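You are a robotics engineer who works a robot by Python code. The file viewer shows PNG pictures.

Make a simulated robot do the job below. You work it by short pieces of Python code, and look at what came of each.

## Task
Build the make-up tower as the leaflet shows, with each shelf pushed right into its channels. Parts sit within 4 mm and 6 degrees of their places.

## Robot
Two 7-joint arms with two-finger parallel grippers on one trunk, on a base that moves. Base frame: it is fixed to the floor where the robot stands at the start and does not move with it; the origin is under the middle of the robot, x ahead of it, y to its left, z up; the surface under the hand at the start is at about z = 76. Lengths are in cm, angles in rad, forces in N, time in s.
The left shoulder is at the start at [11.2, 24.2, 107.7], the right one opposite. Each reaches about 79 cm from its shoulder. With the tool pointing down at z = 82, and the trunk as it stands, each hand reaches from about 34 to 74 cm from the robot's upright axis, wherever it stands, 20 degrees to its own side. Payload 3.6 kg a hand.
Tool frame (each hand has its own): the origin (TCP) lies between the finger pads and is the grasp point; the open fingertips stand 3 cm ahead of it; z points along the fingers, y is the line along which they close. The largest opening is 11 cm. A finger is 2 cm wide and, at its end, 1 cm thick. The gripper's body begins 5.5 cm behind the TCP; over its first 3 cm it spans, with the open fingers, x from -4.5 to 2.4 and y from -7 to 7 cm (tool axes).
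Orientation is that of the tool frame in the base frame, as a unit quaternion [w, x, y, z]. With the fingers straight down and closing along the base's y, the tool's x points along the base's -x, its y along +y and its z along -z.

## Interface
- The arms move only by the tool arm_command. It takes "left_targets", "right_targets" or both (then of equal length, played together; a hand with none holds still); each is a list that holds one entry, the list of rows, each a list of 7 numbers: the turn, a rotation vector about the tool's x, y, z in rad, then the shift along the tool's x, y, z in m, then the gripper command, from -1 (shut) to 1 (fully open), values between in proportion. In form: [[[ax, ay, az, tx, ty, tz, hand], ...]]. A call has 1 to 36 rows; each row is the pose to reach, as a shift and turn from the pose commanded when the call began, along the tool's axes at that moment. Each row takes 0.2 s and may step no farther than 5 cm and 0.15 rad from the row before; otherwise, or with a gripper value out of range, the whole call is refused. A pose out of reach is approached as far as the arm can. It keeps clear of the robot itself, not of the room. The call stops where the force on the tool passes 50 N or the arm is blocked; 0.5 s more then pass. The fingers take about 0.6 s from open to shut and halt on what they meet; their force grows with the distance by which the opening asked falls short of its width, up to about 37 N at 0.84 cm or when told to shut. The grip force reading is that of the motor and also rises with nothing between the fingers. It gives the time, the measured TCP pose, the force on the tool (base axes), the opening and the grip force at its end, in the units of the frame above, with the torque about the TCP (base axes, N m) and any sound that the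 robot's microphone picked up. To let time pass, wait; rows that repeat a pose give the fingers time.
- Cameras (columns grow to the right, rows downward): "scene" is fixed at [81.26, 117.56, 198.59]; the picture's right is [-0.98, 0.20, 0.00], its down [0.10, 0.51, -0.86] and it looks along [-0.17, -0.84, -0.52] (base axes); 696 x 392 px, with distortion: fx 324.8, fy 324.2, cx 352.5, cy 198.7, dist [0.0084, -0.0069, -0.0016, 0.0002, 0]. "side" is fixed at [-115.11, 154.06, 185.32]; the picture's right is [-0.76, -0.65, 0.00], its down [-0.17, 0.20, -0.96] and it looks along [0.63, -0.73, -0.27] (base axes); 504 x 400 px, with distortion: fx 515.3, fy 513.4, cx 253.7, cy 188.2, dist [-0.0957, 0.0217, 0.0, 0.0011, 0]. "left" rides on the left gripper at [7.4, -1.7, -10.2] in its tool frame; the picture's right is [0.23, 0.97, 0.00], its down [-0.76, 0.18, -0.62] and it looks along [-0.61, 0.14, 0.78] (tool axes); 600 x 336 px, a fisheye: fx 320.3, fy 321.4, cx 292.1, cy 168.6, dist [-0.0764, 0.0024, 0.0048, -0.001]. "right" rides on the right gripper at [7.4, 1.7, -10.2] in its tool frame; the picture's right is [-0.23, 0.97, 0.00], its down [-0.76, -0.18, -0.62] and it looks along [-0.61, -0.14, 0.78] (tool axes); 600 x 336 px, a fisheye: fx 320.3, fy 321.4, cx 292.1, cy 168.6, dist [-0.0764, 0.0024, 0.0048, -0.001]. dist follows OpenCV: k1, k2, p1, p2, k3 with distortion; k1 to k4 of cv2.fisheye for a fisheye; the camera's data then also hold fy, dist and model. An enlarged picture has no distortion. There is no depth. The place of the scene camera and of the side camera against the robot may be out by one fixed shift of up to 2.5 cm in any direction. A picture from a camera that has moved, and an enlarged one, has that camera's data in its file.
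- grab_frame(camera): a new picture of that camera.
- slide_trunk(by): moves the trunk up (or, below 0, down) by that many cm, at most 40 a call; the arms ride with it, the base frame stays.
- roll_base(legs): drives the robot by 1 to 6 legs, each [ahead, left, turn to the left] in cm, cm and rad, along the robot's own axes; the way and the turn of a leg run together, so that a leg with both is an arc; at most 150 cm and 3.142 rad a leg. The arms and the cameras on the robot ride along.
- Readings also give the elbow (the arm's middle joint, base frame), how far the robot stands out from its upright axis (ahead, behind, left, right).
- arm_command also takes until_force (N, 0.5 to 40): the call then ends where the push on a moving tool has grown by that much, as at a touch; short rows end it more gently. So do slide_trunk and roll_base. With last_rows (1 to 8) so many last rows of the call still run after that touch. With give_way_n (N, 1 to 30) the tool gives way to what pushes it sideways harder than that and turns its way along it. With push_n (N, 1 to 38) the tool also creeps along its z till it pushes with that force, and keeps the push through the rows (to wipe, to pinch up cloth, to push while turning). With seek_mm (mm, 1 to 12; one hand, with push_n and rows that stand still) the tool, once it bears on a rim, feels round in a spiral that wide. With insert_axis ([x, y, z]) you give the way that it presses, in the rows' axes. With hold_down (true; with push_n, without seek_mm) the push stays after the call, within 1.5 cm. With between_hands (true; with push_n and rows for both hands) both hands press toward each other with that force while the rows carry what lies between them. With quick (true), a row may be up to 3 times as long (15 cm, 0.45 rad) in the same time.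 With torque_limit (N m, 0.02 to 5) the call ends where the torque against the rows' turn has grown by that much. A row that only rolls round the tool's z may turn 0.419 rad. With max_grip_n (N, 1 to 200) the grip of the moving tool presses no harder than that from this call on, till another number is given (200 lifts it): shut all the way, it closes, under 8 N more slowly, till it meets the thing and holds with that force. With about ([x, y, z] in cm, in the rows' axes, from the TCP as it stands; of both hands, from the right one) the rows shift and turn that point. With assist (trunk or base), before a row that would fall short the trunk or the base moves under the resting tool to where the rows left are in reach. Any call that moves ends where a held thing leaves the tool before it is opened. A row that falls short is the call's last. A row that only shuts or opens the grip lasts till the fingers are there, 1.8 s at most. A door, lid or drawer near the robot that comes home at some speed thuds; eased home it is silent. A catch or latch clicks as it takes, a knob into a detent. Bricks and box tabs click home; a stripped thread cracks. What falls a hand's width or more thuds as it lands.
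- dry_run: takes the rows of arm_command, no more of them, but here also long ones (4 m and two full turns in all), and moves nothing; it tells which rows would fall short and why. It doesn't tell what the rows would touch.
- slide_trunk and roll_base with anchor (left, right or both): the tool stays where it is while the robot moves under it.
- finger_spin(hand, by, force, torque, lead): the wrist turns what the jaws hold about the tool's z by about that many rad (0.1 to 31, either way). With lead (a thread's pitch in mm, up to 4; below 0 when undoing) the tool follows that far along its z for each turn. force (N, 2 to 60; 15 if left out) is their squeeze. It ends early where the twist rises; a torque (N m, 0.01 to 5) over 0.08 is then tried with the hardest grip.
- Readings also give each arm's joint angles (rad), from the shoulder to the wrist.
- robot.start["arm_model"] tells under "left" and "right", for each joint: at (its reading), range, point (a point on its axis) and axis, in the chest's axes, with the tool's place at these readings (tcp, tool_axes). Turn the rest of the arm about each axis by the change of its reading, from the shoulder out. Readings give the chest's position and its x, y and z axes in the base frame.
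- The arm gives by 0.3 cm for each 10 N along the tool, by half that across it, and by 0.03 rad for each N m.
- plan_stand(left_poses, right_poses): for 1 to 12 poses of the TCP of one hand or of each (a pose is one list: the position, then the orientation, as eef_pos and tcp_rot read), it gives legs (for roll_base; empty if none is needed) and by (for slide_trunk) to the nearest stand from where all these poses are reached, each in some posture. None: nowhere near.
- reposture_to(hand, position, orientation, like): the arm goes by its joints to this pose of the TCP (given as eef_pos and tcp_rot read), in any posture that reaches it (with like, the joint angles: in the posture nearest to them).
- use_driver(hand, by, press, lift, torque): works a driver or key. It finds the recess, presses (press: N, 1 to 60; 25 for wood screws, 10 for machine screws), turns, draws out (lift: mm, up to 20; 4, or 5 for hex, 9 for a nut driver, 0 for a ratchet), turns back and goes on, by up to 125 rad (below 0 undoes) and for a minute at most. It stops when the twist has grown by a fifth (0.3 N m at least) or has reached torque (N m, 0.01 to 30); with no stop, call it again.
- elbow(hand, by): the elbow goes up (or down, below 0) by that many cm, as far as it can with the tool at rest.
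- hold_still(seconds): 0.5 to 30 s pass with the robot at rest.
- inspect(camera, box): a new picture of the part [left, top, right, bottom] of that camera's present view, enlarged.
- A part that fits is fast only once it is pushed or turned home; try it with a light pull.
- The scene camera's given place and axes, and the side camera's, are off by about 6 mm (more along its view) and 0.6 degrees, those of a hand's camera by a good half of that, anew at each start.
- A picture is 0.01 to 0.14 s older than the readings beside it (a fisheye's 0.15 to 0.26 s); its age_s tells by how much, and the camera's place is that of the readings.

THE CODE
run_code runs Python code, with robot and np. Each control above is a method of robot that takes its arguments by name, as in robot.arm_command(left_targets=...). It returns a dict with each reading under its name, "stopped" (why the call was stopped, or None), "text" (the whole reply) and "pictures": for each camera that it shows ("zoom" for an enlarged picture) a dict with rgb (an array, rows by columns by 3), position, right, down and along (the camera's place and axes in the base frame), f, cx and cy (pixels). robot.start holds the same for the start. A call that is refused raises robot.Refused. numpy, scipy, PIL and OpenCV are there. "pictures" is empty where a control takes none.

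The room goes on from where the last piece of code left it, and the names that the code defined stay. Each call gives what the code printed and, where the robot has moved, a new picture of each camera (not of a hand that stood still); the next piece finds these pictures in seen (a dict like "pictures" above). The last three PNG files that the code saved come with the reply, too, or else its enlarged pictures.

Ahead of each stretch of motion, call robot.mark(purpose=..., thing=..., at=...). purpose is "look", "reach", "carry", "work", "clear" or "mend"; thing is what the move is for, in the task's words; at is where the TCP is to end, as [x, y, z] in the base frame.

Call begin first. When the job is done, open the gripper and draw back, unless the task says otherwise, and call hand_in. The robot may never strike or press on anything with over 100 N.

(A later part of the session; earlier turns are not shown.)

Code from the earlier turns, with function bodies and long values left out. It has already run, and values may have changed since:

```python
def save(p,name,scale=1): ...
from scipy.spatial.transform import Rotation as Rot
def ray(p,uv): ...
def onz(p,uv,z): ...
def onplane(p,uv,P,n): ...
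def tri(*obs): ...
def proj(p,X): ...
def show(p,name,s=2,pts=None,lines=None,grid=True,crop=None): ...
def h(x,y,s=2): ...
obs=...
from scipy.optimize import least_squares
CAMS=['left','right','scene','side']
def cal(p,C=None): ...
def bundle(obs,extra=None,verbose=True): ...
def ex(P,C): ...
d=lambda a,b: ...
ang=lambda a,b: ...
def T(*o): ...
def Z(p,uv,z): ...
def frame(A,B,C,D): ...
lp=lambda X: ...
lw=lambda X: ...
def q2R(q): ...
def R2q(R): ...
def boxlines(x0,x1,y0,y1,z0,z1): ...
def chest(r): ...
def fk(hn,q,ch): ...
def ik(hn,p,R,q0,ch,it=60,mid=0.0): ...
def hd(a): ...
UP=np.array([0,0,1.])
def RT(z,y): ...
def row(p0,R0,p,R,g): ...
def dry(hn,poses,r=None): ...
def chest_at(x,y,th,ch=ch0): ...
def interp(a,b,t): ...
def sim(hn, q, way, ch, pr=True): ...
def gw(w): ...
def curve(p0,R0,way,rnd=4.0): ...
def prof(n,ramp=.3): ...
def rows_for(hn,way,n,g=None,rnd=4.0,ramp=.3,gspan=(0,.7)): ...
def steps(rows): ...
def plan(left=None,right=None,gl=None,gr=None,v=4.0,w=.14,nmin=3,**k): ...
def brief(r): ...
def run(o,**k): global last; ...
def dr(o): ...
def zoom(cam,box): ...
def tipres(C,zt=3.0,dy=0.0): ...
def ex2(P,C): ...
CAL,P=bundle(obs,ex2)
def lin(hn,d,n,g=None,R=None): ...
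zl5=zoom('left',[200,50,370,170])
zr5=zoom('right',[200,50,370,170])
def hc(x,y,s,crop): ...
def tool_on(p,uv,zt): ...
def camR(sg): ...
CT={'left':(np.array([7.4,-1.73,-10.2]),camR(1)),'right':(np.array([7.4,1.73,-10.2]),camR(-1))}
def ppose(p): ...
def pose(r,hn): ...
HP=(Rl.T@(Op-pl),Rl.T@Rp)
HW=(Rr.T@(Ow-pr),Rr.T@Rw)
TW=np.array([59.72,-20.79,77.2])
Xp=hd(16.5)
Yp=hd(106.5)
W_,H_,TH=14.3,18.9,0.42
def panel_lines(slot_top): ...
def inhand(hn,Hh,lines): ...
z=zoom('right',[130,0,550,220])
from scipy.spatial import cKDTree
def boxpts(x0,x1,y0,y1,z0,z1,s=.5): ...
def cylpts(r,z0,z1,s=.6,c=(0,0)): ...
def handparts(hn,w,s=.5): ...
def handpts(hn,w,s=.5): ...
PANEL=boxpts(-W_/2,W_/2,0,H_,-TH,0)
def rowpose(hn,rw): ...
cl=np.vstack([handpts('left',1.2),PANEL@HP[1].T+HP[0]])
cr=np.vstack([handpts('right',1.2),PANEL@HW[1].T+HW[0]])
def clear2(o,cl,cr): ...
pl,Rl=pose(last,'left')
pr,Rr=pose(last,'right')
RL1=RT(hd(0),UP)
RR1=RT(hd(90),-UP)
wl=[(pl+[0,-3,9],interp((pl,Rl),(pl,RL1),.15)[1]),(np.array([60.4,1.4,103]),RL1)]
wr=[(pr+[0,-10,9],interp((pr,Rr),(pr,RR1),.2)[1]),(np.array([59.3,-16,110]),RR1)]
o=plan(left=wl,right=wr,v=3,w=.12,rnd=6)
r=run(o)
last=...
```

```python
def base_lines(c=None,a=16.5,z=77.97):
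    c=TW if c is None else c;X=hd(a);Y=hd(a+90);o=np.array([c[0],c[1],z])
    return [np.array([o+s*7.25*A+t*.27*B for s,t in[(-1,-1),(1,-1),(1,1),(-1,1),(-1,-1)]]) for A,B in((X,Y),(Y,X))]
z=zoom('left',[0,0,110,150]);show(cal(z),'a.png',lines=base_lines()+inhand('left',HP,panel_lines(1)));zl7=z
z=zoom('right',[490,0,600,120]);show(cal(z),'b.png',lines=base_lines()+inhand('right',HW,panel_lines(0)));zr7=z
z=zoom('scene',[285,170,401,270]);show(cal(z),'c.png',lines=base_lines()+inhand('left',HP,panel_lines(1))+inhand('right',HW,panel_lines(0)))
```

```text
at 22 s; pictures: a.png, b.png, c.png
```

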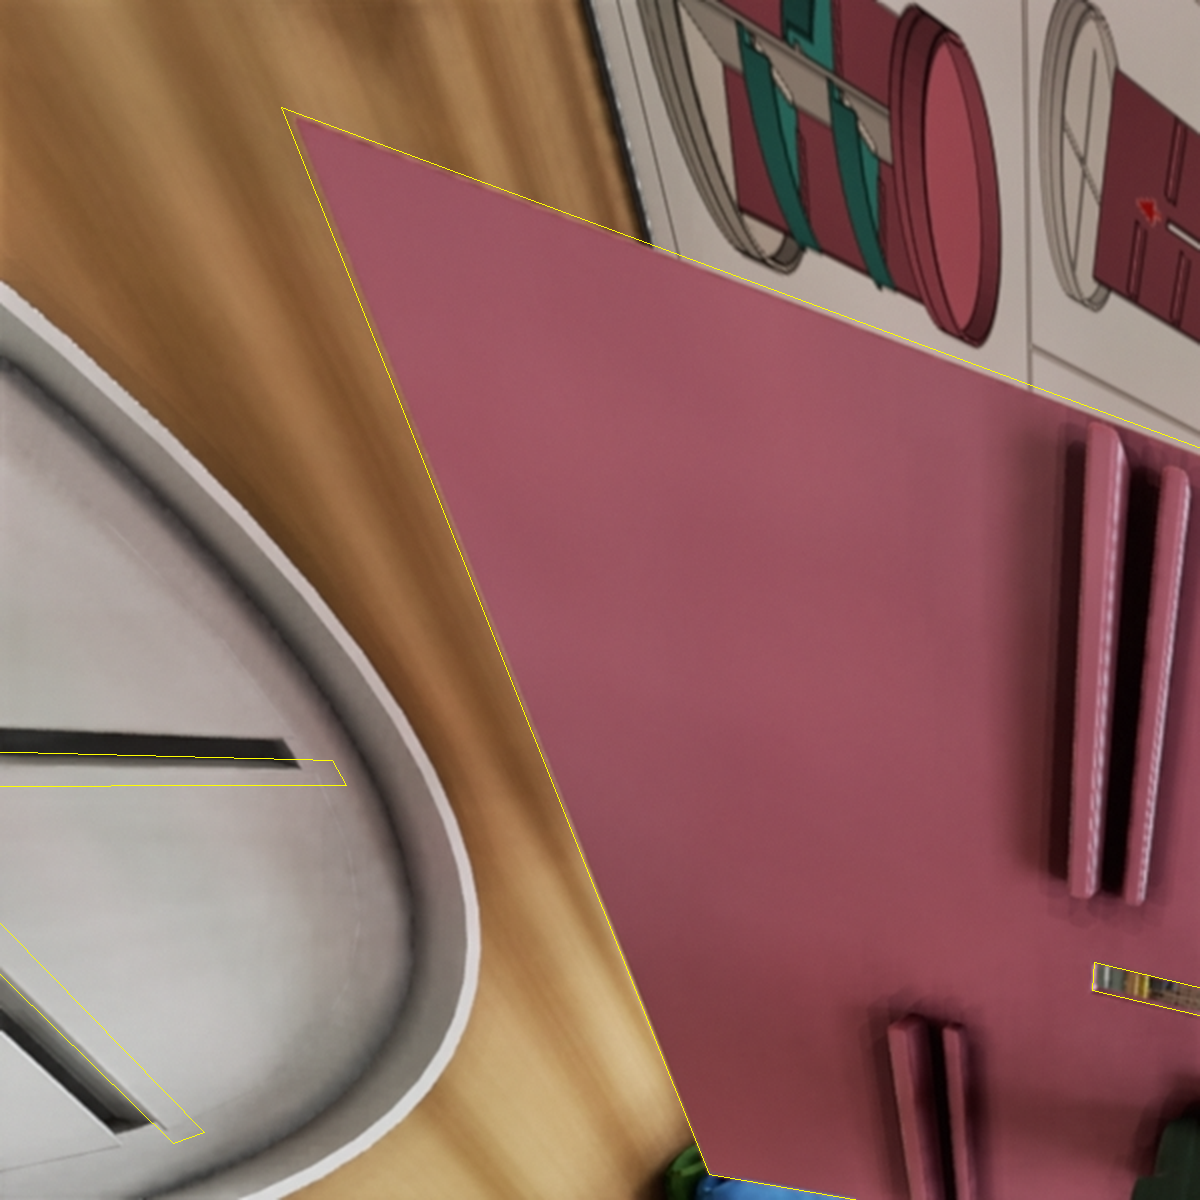

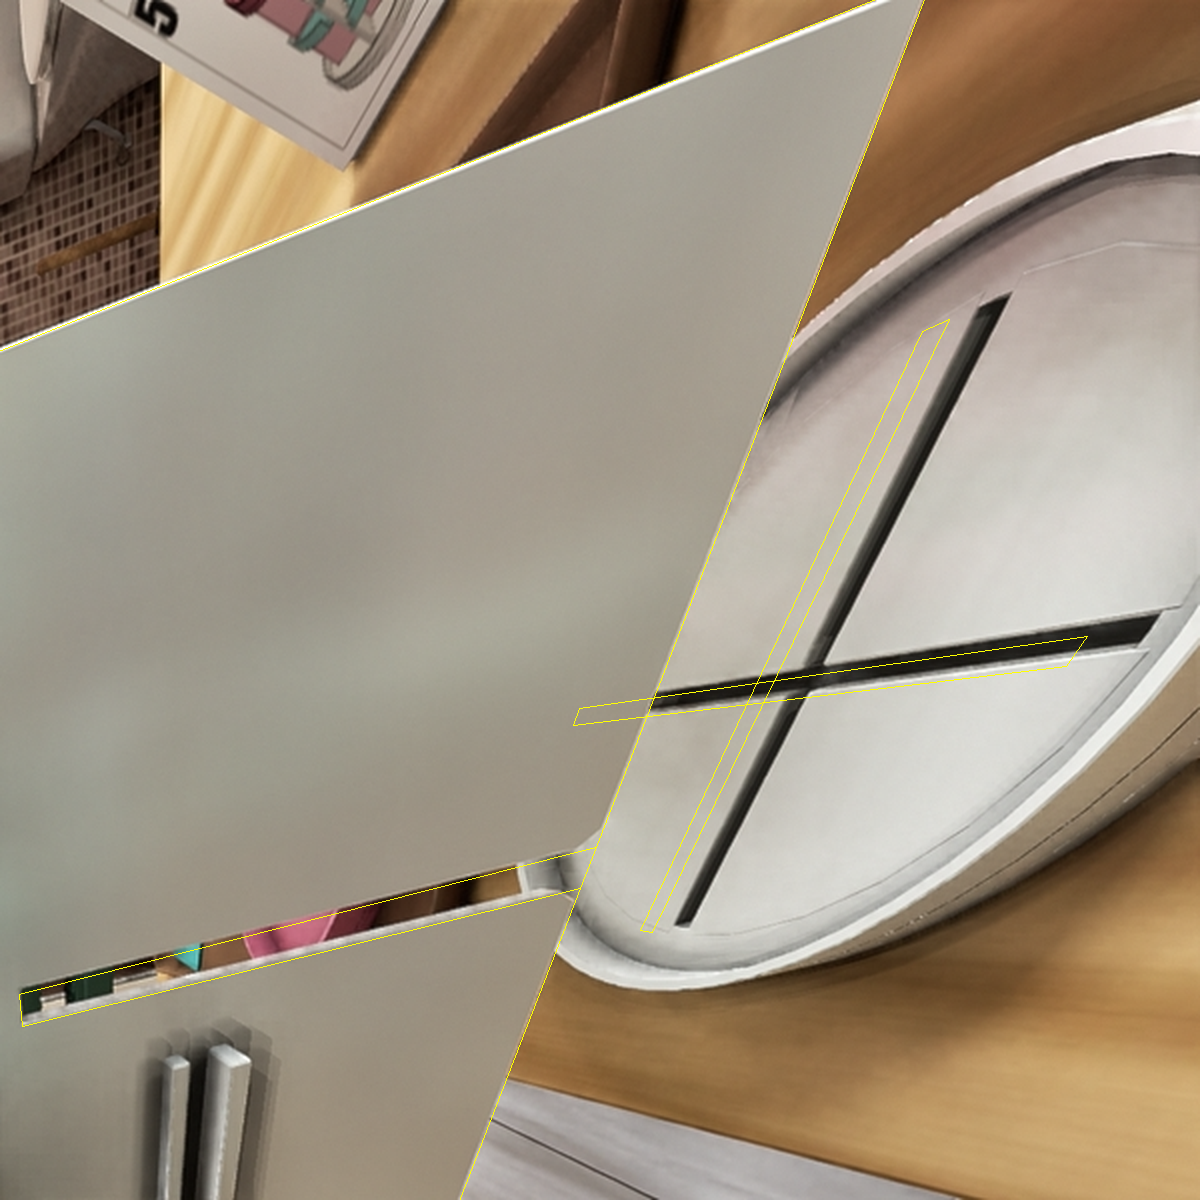

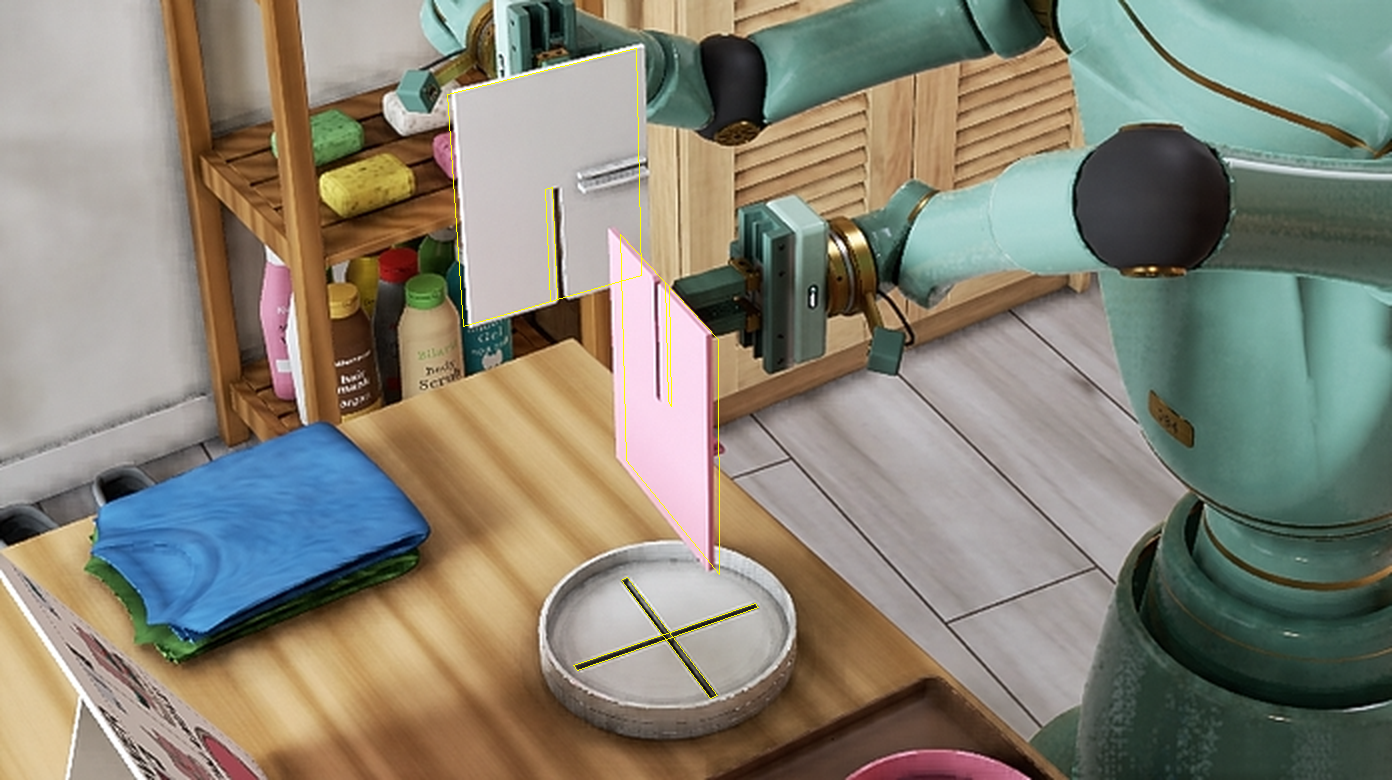

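```python
zs5=z
for p in (zl7,zr7): p['ep']=1
obs['bF']+=[(zl7,h(291,754)),(zr7,h(996,299))]
obs['bR']+=[(zl7,h(140,1129)),(zr7,h(1153,626))]
obs['bN']+=[(zr7,h(683,926))]
obs['bC']+=[(zr7,h(817,677))]
obs['lf']+=[(zr7,h(343,170))]
# add the touch-height views
obs['pS1'].append((zl5,h(164,42)));obs['pS2'].append((zl5,h(156,155)));obs['pr1'].append((zl5,h(503,1150)));obs['wr1'].append((zr5,h(760,1101)))
zl5['sig']=zr5['sig']=2.5;zl7['sig']=zr7['sig']=1.2
DR={}
_cal=cal
def cal(p,C=None):
    q=_cal(p,C);C=CAL if C is None else C
    if p.get('ep') and 'dr' in C:
        dx,dy,dt=C['dr'];Rz=Rot.from_rotvec([0,0,dt]).as_matrix();c=np.array([60,-21,0.])
        q['position']=Rz@(q['position']-c)+c+[dx,dy,0]
        for k in('right','down','along'):q[k]=Rz@q[k]
    return q
def bundle2(obs,extra,C0,drs=(1.0,1.0,.01),tsig=.4):
    keys=list(obs);X0=[tri(*[(cal(p,C0),uv) for p,uv in obs[k]])[0] for k in keys]
    x0=np.concatenate([C0[c] for c in CAMS]+[C0.get('dr',np.zeros(3))]+X0)
    def un(x):
        C={c:x[6*i:6*i+6] for i,c in enumerate(CAMS)};C['dr']=x[24:27]
        return C,{k:x[27+3*i:30+3*i] for i,k in enumerate(keys)}
    def res(x):
        C,P=un(x);r=[];cache={}
        for k in keys:
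            for p,uv in obs[k]:
                if id(p) not in cache: cache[id(p)]=cal(p,C)
                r+=list((proj(cache[id(p)],P[k])[0]-uv)/p.get('sig',0.7))
        for c in CAMS:
            hand=c in('left','right')
            r+=list(C[c][:3]/(0.005 if hand else 0.008))+list(C[c][3:]/(tsig if hand else 1.3))
        r+=list(C['dr']/np.array(drs))+list(extra(P,C))
        return np.array(r)
    s=least_squares(res,x0,loss='soft_l1',f_scale=2);print('cost',s.cost)
    return un(s.x)
for drs in [(1,1,.01),(.02,.02,.0003)]:
    C2,P2=bundle2(obs,ex2,CAL,drs)
    for c in C2: print(c,C2[c], CT[c][1]@C2[c][3:] if c in CT else '')
    for k in['bN','bF','bR','bL','bC','lf','pA']: print(k,P2[k],np.array([np.linalg.norm(proj(cal(p,C2),P2[k])[0]-uv) for p,uv in obs[k]]).round(1))
```

```text
cost 63.15587936232312
left [ 0.002 -0.005 -0.001  0.345 -0.363  0.387] [0.12  0.326 0.529]
right [-0.005  0.008  0.004  0.084 -0.214  0.67 ] [-0.263  0.025  0.657]
scene [-0.004  0.005 -0.001  0.328  1.153  1.052] 
side [ 0.     0.004 -0.     0.292  0.584 -0.214] 
dr [-0.159 -0.163 -0.01 ] 
bN [ 52.864 -22.851  77.353] [0.6 0.8 0.9 1.3]
bF [ 66.697 -18.731  77.375] [0.5 0.3 0.4 2.4 2. ]
bR [ 61.875 -27.748  77.375] [0.3 0.8 0.7 2.2 1.3]
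bL [ 57.701 -13.868  77.348] [0.2 0.4]
bC [ 59.741 -20.767  77.235] [0.5 1.3 0.6 5.1]
lf [73.084 23.319 76.403] [0.5 0.5 0.8 0.2]
pA [50.362 19.05  78.185] [0.8 0.9 0.5 0.1 0.7]
cost 82.43709762969735
left [ 0.    -0.004 -0.002  0.299 -0.382  0.368] [0.136 0.275 0.526]
right [-0.004  0.009  0.003  0.068 -0.122  0.645] [-0.314 -0.004  0.58 ]
scene [-0.005  0.003 -0.002  0.642  1.011  1.321] 
side [-0.     0.003 -0.001  0.497  0.433  0.071] 
dr [-0.042 -0.017 -0.   ] 
bN [ 52.932 -22.849  77.343] [0.8 1.  0.8 1.7]
bF [ 66.762 -18.698  77.38 ] [0.5 0.6 0.8 5.3 0.2]
bR [ 61.993 -27.748  77.357] [0.7 1.1 0.8 5.5 1.2]
bL [ 57.753 -13.848  77.354] [0.3 0.7]
bC [ 59.815 -20.754  77.23 ] [0.6 1.  0.8 5.5]
lf [73.006 23.335 76.512] [0.3 0.3 1.2 3.5]
pA [50.351 19.035 78.293] [0.9 0.7 0.3 0.  0.9]
at 22 s; pictures: none, as the robot has not moved
```

```python
C2,P2=bundle2(obs,ex2,CAL,(.3,.3,.004))
CAL=C2;P=P2;print(CAL)
for p in (zl7,zr7): p['ep']=0
for k,a,b in [('bF',h(291,754),h(996,299)),('bR',h(140,1129),h(1153,626))]: print(k,T((zl7,a),(zr7,b)),Z(zl7,a,77.37),Z(zr7,b,77.37),P[k])
print(Z(zr7,h(683,926),77.37),P['bN'])
def fitpose(pairs,t0,R0,free=(1,1,1,1,1,1)):
    # pairs: (picture, uv, model point); world pose
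    fr=np.array(free,bool)
    def un(x):
        y=np.zeros(6);y[fr]=x;return t0+y[:3],Rot.from_rotvec(y[3:]).as_matrix()@R0
    cs=[cal(p) for p,_,_ in pairs]
    def res(x):
        t,R=un(x);return np.concatenate([proj(c,t+R@np.array(m,float))[0]-uv for c,(p,uv,m) in zip(cs,pairs)])
    s=least_squares(res,np.zeros(fr.sum()));print('res px',np.linalg.norm(s.fun.reshape(-1,2),axis=1).round(1));return un(s.x)
pl,Rl=pose(last,'left')
tp,Rpp=fitpose([(zl7,h(293,120),[-W_/2,0,0]),(zl7,h(709,1174),[W_/2,0,0]),(zl7,h(1094,963),[-.28,9.45,0]),(zl7,h(1092,991),[.28,9.45,0])],pl+Rl@HP[0],Rl@HP[1])
print((tp-pl)@Rl,Rot.from_matrix(Rl.T@Rpp@HP[1].T).as_rotvec())
HP=((tp-pl)@Rl,Rl.T@Rpp)
```

```text
cost 65.01110245853592
{'left': array([ 0.002, -0.005, -0.001,  0.363, -0.379,  0.384]), 'right': array([-0.004,  0.009,  0.004,  0.066, -0.18 ,  0.676]), 'scene': array([-0.004,  0.005, -0.001,  0.428,  1.175,  1.082]), 'side': array([ 0.   ,  0.004, -0.   ,  0.333,  0.589, -0.179]), 'dr': array([-0.173, -0.168, -0.008])}
bF (array([ 66.843, -18.449,  77.331]), array([0.11, 0.11])) [ 66.921 -18.378  77.37 ] [ 66.794 -18.608  77.37 ] [ 66.691 -18.727  77.367]
bR (array([ 62.104, -27.52 ,  77.327]), array([0.08, 0.08])) [ 62.142 -27.458  77.37 ] [ 62.069 -27.611  77.37 ] [ 61.879 -27.752  77.365]
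[ 53.029 -22.891  77.37 ] [ 52.862 -22.857  77.343]
res px [0.  0.  0.1 0.1]
[  3.647 -13.177   3.226] [ 0.01  -0.004  0.001]
at 22 s; pictures: none, as the robot has not moved
```

```python
TW=np.array([59.95,-20.55,77.37]);YAW=17.2;Xp=hd(YAW);Yp=hd(YAW+90)
def tool_for(t,R,Hh): Rt=R@Hh[1].T;return t-Rt@Hh[0],Rt
Rpk=np.stack([-Yp,UP,-Xp],1)
tg=tool_for(TW-TH/2*Xp+0.9*UP,Rpk,HP);print(tg)
robot.mark(purpose='carry',thing='pink panel into the base groove',at=list(map(float,tg[0])))
r=run(plan(left=[tg],v=2.0))
z=zoom('left',[0,0,130,170]);zl8=z;show(cal(z),'a.png',lines=base_lines(TW,YAW,77.37)+inhand('left',HP,panel_lines(1)))
z=zoom('right',[500,0,600,110]);zr8=z;show(cal(z),'b.png',lines=base_lines(TW,YAW,77.37)+inhand('left',HP,panel_lines(1)))
```

```text
(array([ 57.619, -25.096,  91.411]), array([[-0.299, -0.011,  0.954],
       [ 0.954, -0.003,  0.299],
       [-0.   ,  1.   ,  0.011]]))
t 24.1 stopped None
left [57.62, -25.23, 91.4] [0.422, 0.417, 0.565, 0.573] F [0.2, -0.2, -0.9] T [-0.08, 0.03, 0.03] w 1.2 gf 36.0 q [1.946, 0.023, -2.231, 1.831, 0.834, -2.185, 1.44] elb [34.65, -8.77, 108.92]
right [62.22, -40.53, 110.28] [0.7, -0.698, -0.105, 0.106] F [-0.4, 0.5, -0.6] T [-0.08, 0.02, 0.02] w 1.2 gf 35.6 q [1.248, 0.543, -0.353, 1.415, -1.443, 1.623, 0.175] elb [45.94, -69.95, 94.53]
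left joints allow a turn about the tool's z of: [4.712, -3.491] | robot x, y, heading: [0.99, -42.62, 0.296] | chest position: [9.8, -39.8, 107.85]
at 24 s; pictures: scene, left, side, a.png, b.png
```

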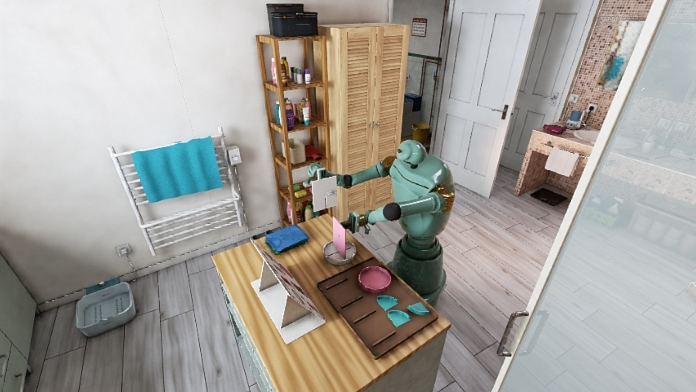

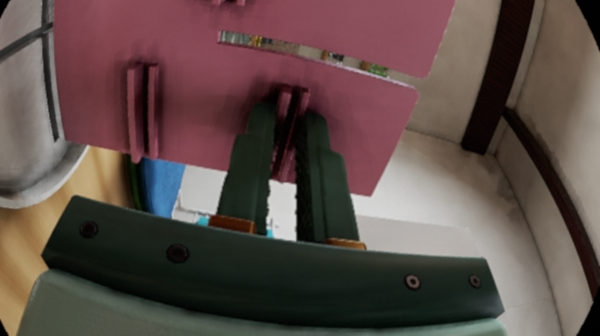

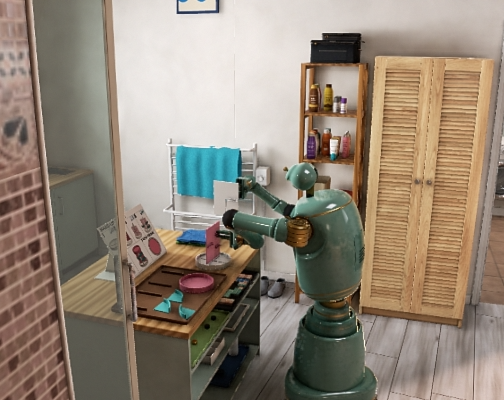

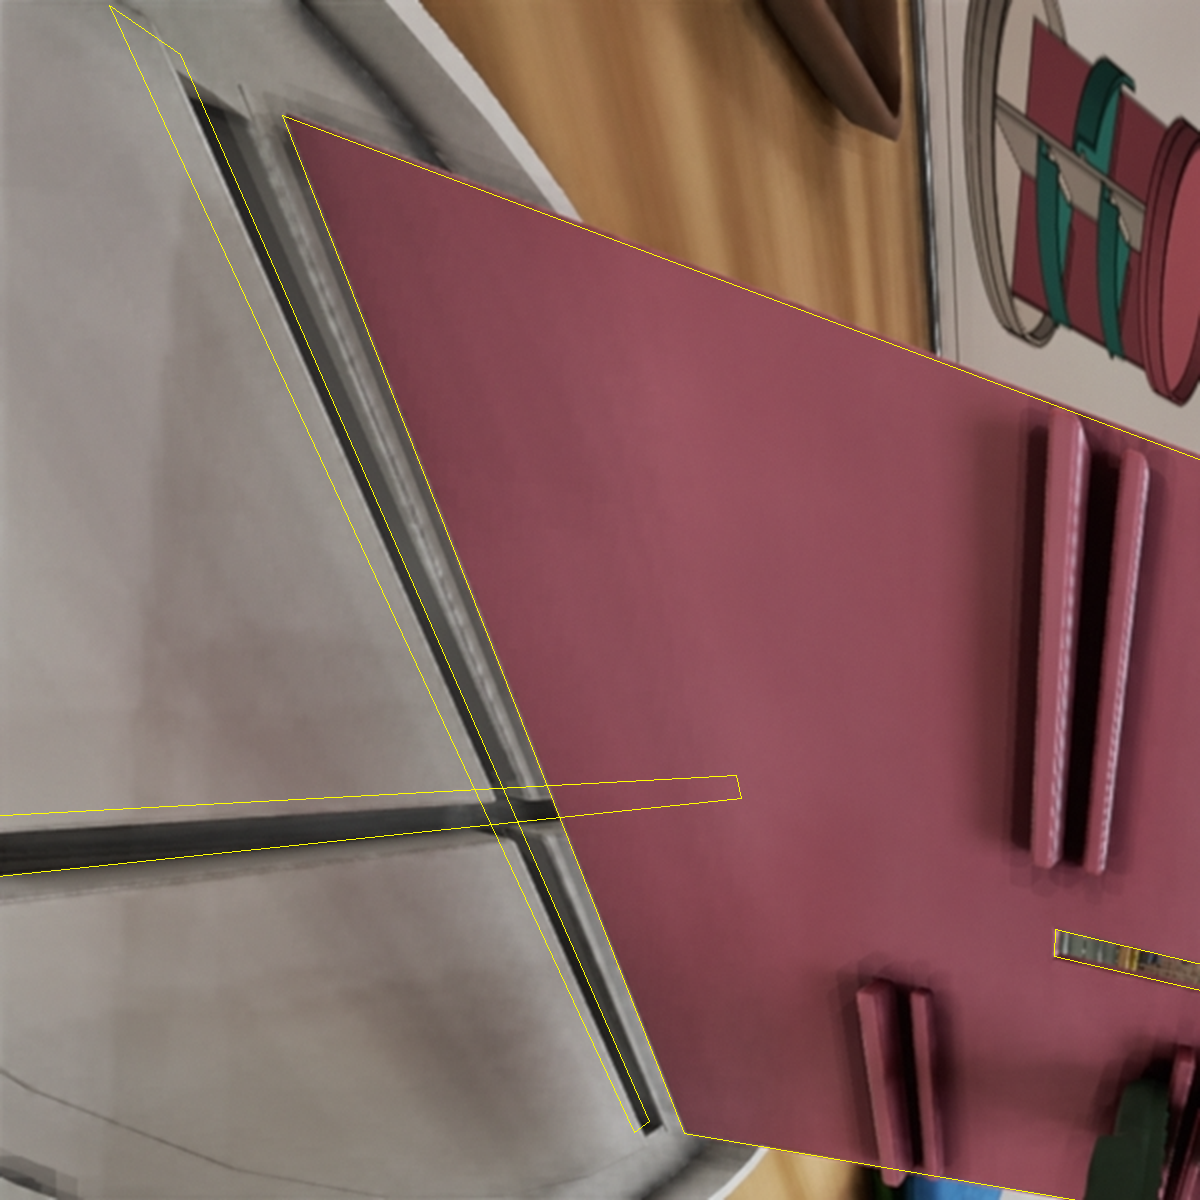

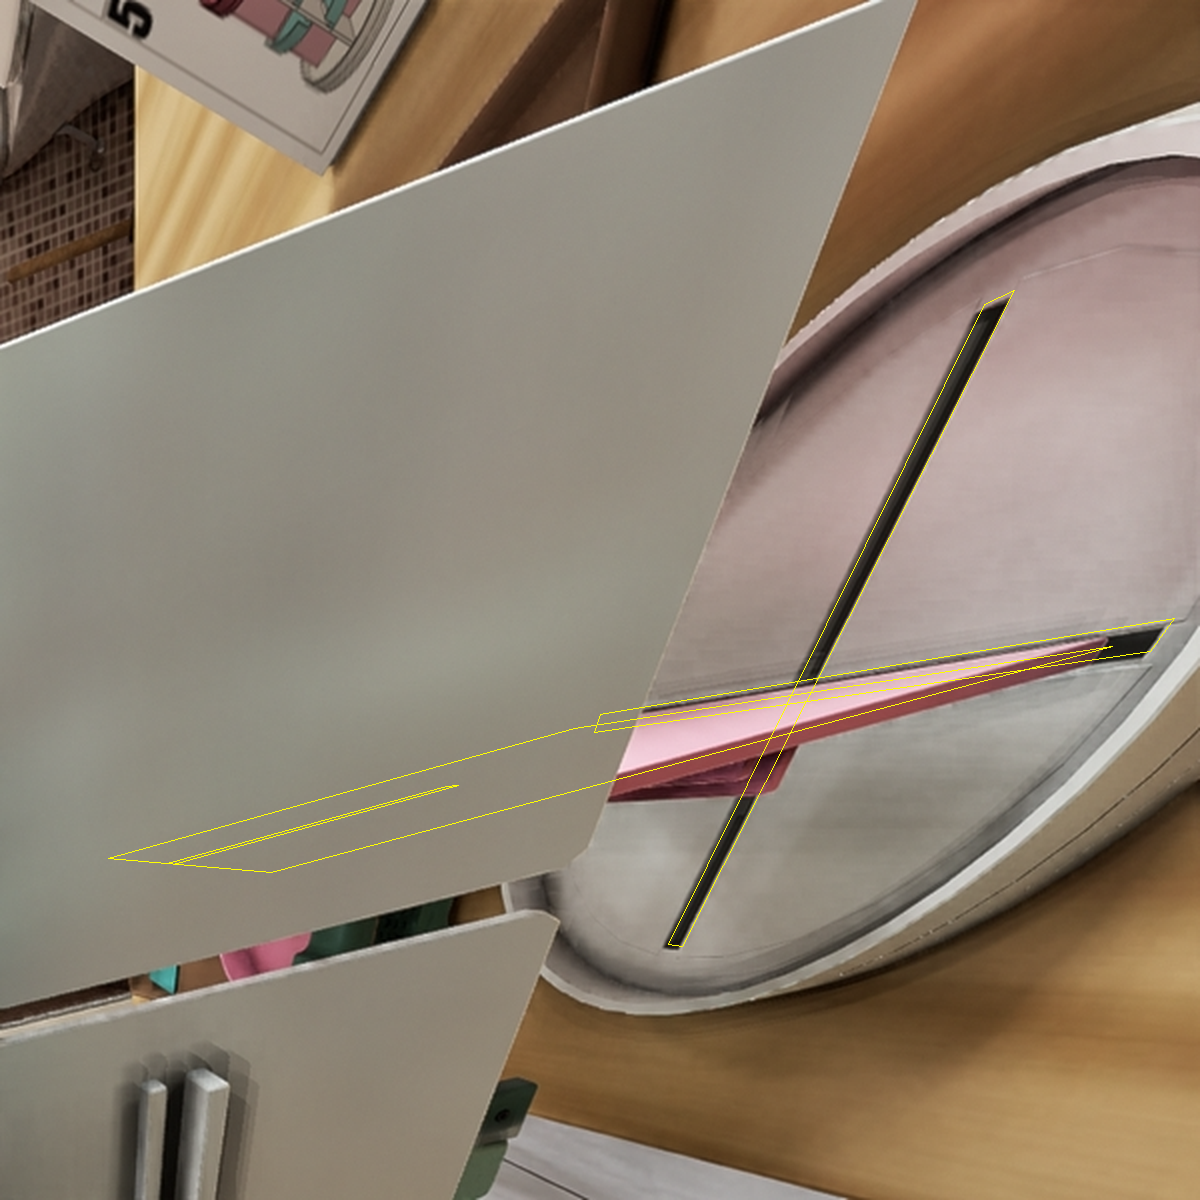

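```python
za=zoom('left',[0,0,75,60]);show(za,'a.png');print(za['f'])
zb=zoom('left',[0,30,80,150]);show(zb,'b.png');print(zb['f'])
zc=zoom('right',[525,15,590,75]);show(zc,'c.png');print(zc['f'])
```

```text
354.9
629.3
344.2
at 24 s; pictures: a.png, b.png, c.png
```

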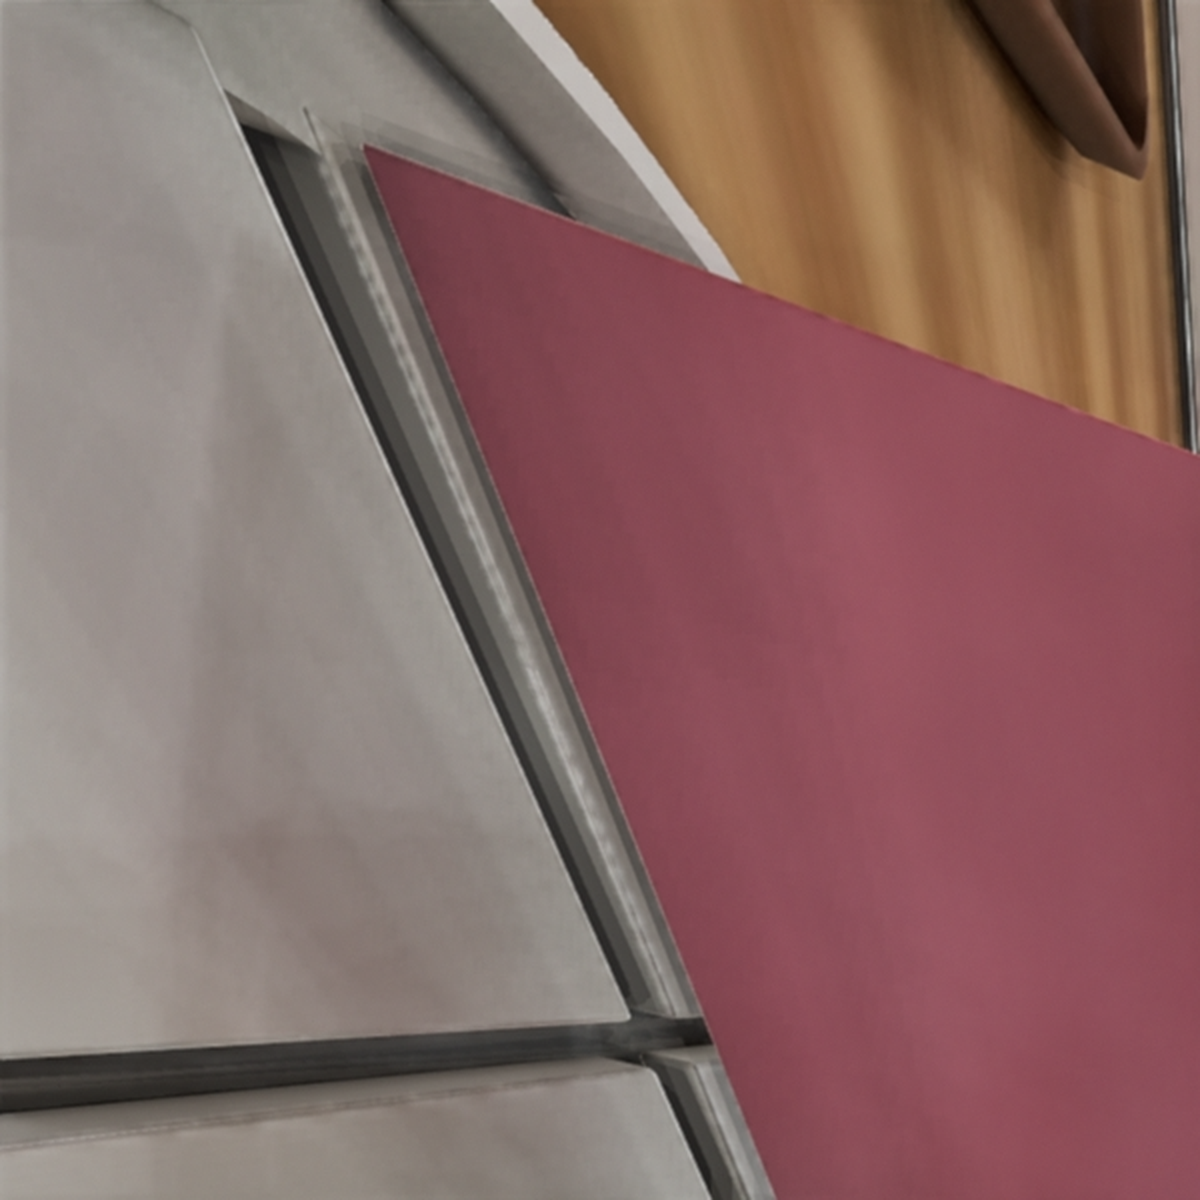

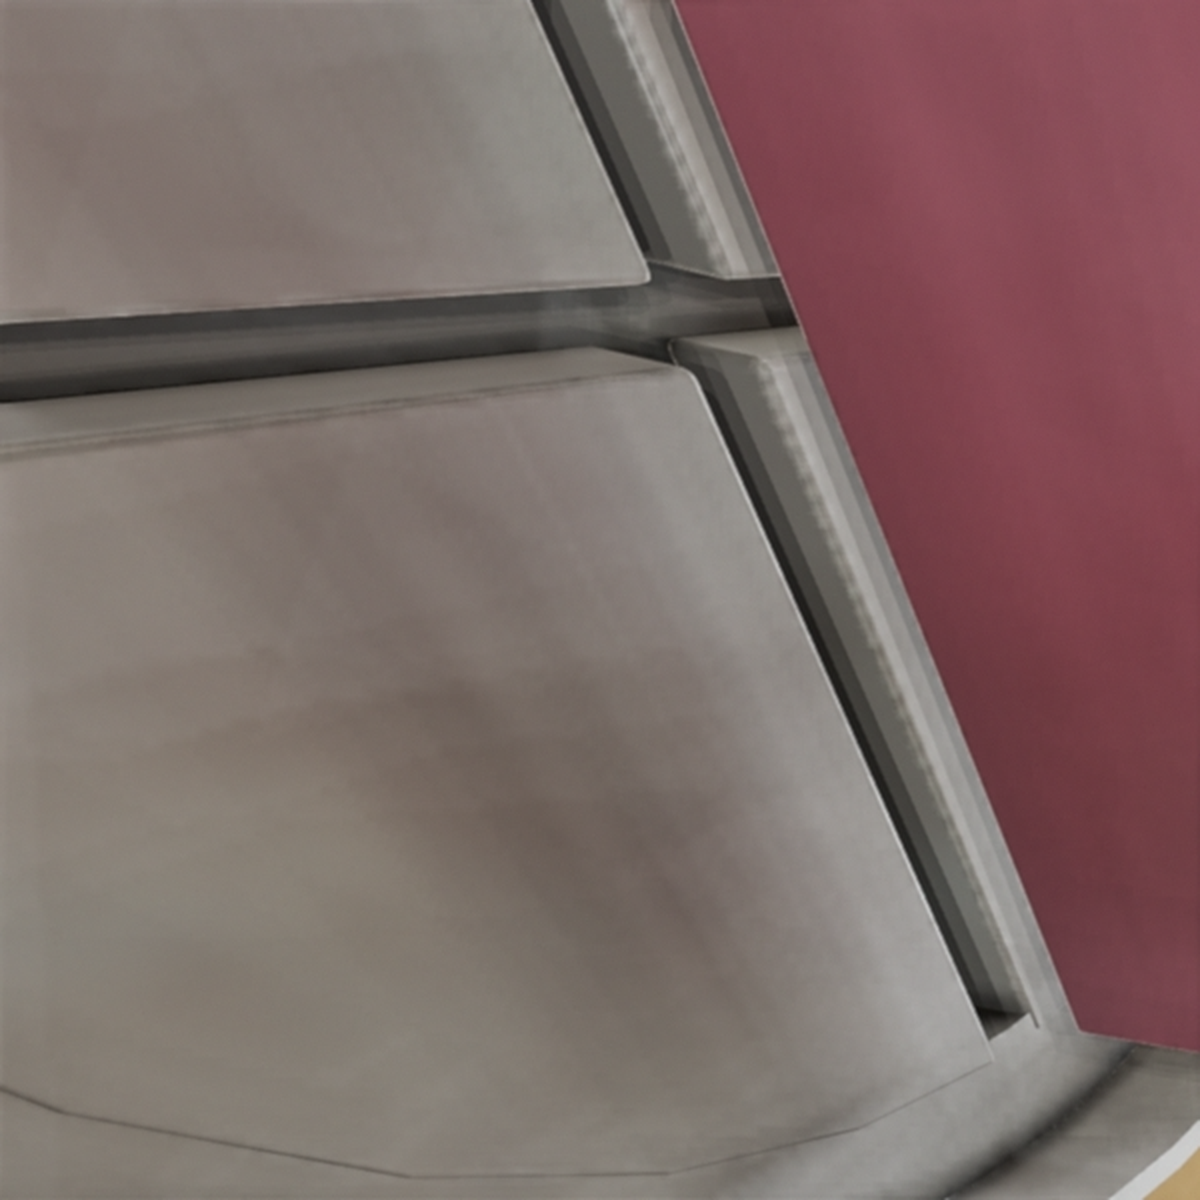

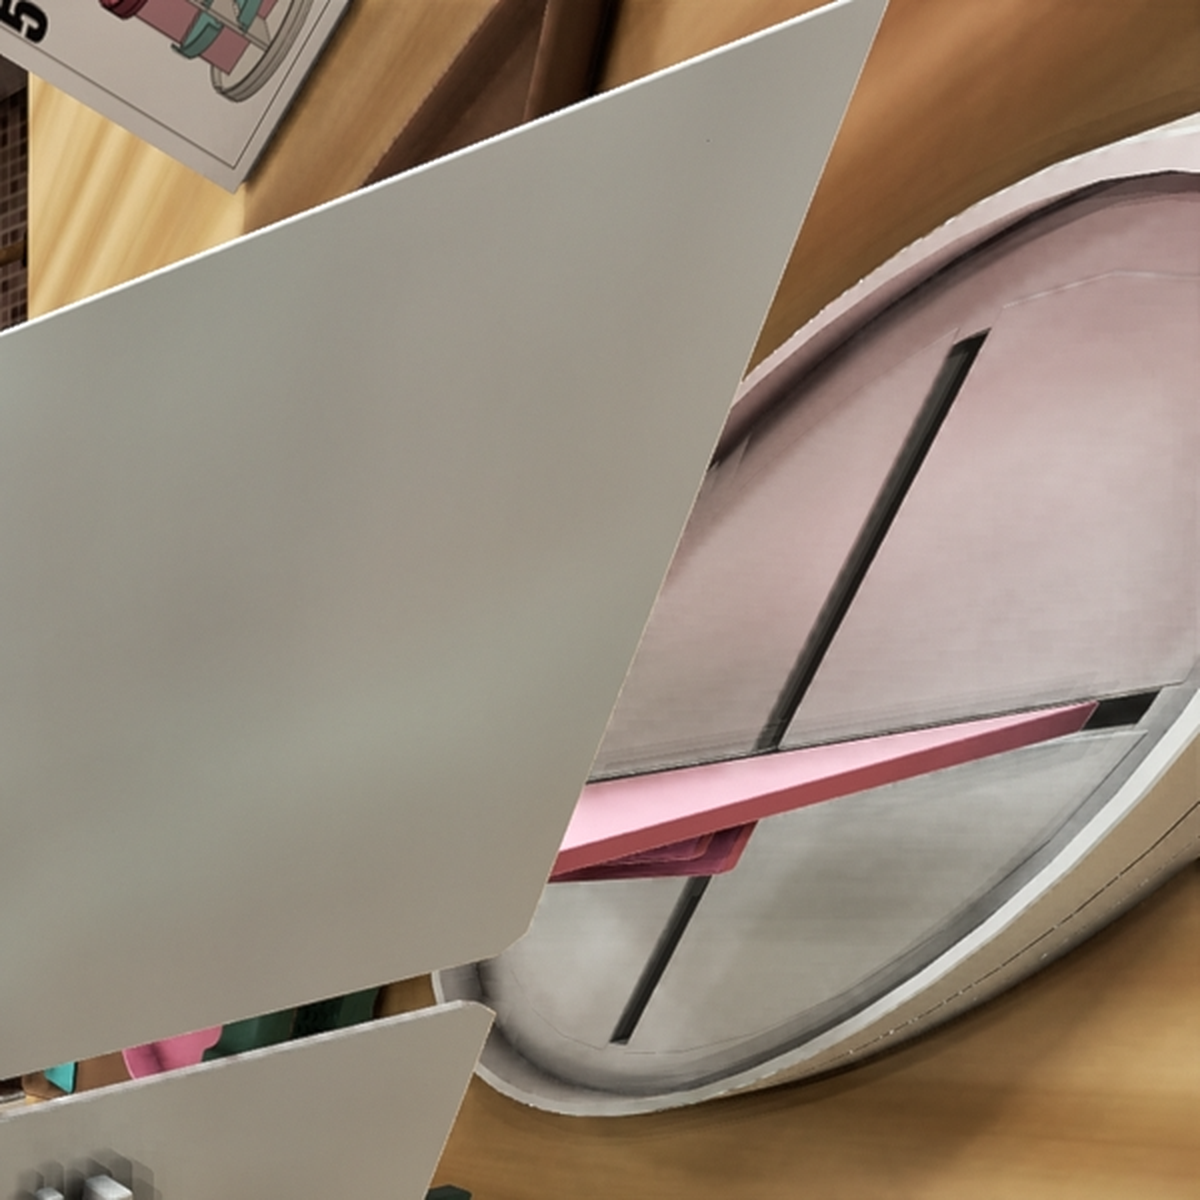

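```python
def lres(c,uv,A,B):
    a,b=proj(c,np.array([A,B]));d=(b-a)/np.linalg.norm(b-a);return [(np.array(uv)-a)@np.array([-d[1],d[0]])]
def shifted(c,x):
    q=dict(c);R=Rot.from_rotvec(x[3:]).as_matrix();q['position']=c['position']+x[:3]
    for k in('right','down','along'):q[k]=R@c[k]
    return q
pl,Rl=pose(last,'left');tp0=pl+Rl@HP[0];Rp0=Rl@HP[1];Rb0=np.stack([Xp,Yp,UP],1)
ca,cb,cc,c8=cal(za),cal(zb),cal(zc),cal(zl8)
def un(x): return TW+x[:3],Rot.from_rotvec(x[3:6]).as_matrix()@Rb0,tp0+x[6:9],Rot.from_rotvec(x[9:12]).as_matrix()@Rp0,x[12:18],x[18],x[19],x[20]
def res(x):
    tb,Rb,tp,Rp_,xr,g,L,th=un(x);B=lambda a,b:tb+Rb@[a,b,0];Q=lambda u,v,n=0:tp+Rp_@[u,v,n];cr_=shifted(cc,xr);r=[]
    pt=lambda c,uv,X:list(proj(c,X)[0]-h(*uv))
    r+=pt(ca,(226,91),B(-g,L))+pt(ca,(319,153),B(g,L))
    r+=pt(cb,(652,283),B(-g,g))+pt(cb,(731,279),B(g,g))+pt(cb,(692,371),B(-g,-g))+pt(cb,(768,360),B(g,-g))+pt(cb,(984,1042),B(-g,-L))+pt(cb,(1030,1014),B(g,-L))
    r+=lres(cb,h(0,323),B(-6,g),B(0,g))+lres(cb,h(0,455),B(-6,-g),B(0,-g))+lres(cb,h(529,0),B(-g,0),B(-g,5))
    r+=pt(ca,(363,144),Q(-W_/2,0))+pt(cb,(1080,1030),Q(W_/2,0))+pt(c8,(1056,929),Q(-.28,9.45))+pt(c8,(1055,956),Q(.28,9.45))+lres(ca,h(1200,456),Q(-W_/2,0),Q(-W_/2,9))
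    r+=pt(cr_,(1161,688),B(g,-L))+pt(cr_,(1139,724),B(-g,-L))+pt(cr_,(991,327),B(L,-g))+pt(cr_,(955,343),B(L,g))+pt(cr_,(609,1043),B(-L,g))+pt(cr_,(628,1044),B(-L,-g))
    r+=lres(cr_,h(590,778),B(g,0),B(g,5))
    r+=pt(cr_,(1098,702),Q(W_/2,0,-th))+pt(cr_,(1086,726),Q(W_/2,0,0))+lres(cr_,h(585,785),Q(0,0,-th),Q(5,0,-th))+lres(cr_,h(558,851),Q(W_/2,0,-th),Q(W_/2,9,-th))+lres(cr_,h(551,876),Q(W_/2,0,0),Q(W_/2,9,0))
    r+=list(xr[:3]/.3)+list(xr[3:]/.006)+list(x[3:5]/.006)+list(x[9:12]/.01)+[(L-7.25)/.05]
    return np.array(r)
x0=np.zeros(21);x0[18:]=.29,7.25,.42
s=least_squares(res,x0,loss='soft_l1');tb,Rb,tp,Rp_,xr,g,L,th=un(s.x)
print(s.fun.round(1));print('base',tb,s.x[3:6],'panel',s.x[6:12],'rightcam',xr,g,L,th)
for u in(-W_/2,W_/2): print((tp+Rp_@[u,0,-th/2]-tb)@Rb)
print('top',(tp+Rp_@[0,H_,-th/2]-tb)@Rb)
```

```text
[-0.7 -0.6  0.2  0.7  1.5  0.1 -2.2 -0.   0.8  0.2 -3.5  1.7  1.7 -0.3 -1.4 -0.1  0.1  0.3 -0.8 -0.1  0.1 -0.1 -0.1  0.4  0.1 -0.1 -0.1  0.   2.3
 -0.8 -2.   2.4  0.5 -0.6 -0.7  0.3  0.2 -0.7 -0.3 -0.   0.3  1.3  0.  -1.   0.2 -0.1  0.8 -1.6  0.5 -0.2  0.1 -0.2  0.1 -0.7  0.9 -0.   0.2 -0.7
 -0.1 -0.4]
base [ 60.16  -20.687  77.553] [ 0.005 -0.    -0.01 ] panel [-0.001  0.029  0.027  0.002 -0.007 -0.001] rightcam [ 0.159 -0.057  0.026 -0.001  0.001 -0.004] 0.31703622030145384 7.229353342758901 0.37179016204118615
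[0.046 7.265 0.845]
[ 0.138 -7.034  0.874]
top [-0.074  0.153 19.759]
at 24 s; pictures: none, as the robot has not moved
```

```python
TH=0.40
HP=((tp-pl)@Rl,Rl.T@Rp_)
Rdes=np.stack([-Rb[:,1],Rb[:,2],-Rb[:,0]],1)
tg=tool_for(tb-TH/2*Rb[:,0]+0.22*Rb[:,2],Rdes,HP);print(tg[0]-pl,Rot.from_matrix(tg[1]@Rl.T).as_rotvec())
robot.mark(purpose='carry',thing='pink panel into the base groove',at=list(map(float,tg[0])))
r=run({'left_targets':[lin('left',tg[0]-pl,4,R=tg[1])]})
za2=zoom('left',[0,0,75,60]);show(za2,'a.png')
zb2=zoom('left',[0,30,80,150]);show(zb2,'b.png')
zc2=zoom('right',[535,35,575,65]);show(zc2,'c.png');print(zc2['f'])
```

```text
[ 0.02  -0.115 -0.617] [-0.001  0.009 -0.006]
t 25.4 stopped None
left [57.69, -25.4, 90.75] [0.419, 0.421, 0.569, 0.569] F [0.4, -0.3, -1.6] T [-0.06, 0.01, 0.01] w 1.2 gf 36.4 q [1.936, 0.019, -2.232, 1.822, 0.831, -2.175, 1.435] elb [34.56, -8.67, 108.79]
right [62.23, -40.53, 110.26] [0.7, -0.698, -0.105, 0.106] F [0.3, -0.2, -2.2] T [-0.06, 0.03, -0.01] w 1.2 gf 36.0 q [1.248, 0.543, -0.353, 1.414, -1.443, 1.623, 0.175] elb [45.94, -69.95, 94.53]
left joints allow a turn about the tool's z of: [4.712, -3.491] | robot x, y, heading: [0.99, -42.62, 0.296] | chest position: [9.81, -39.8, 107.85]
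1172.9
at 25 s; pictures: scene, left, side, a.png, b.png, c.png
```

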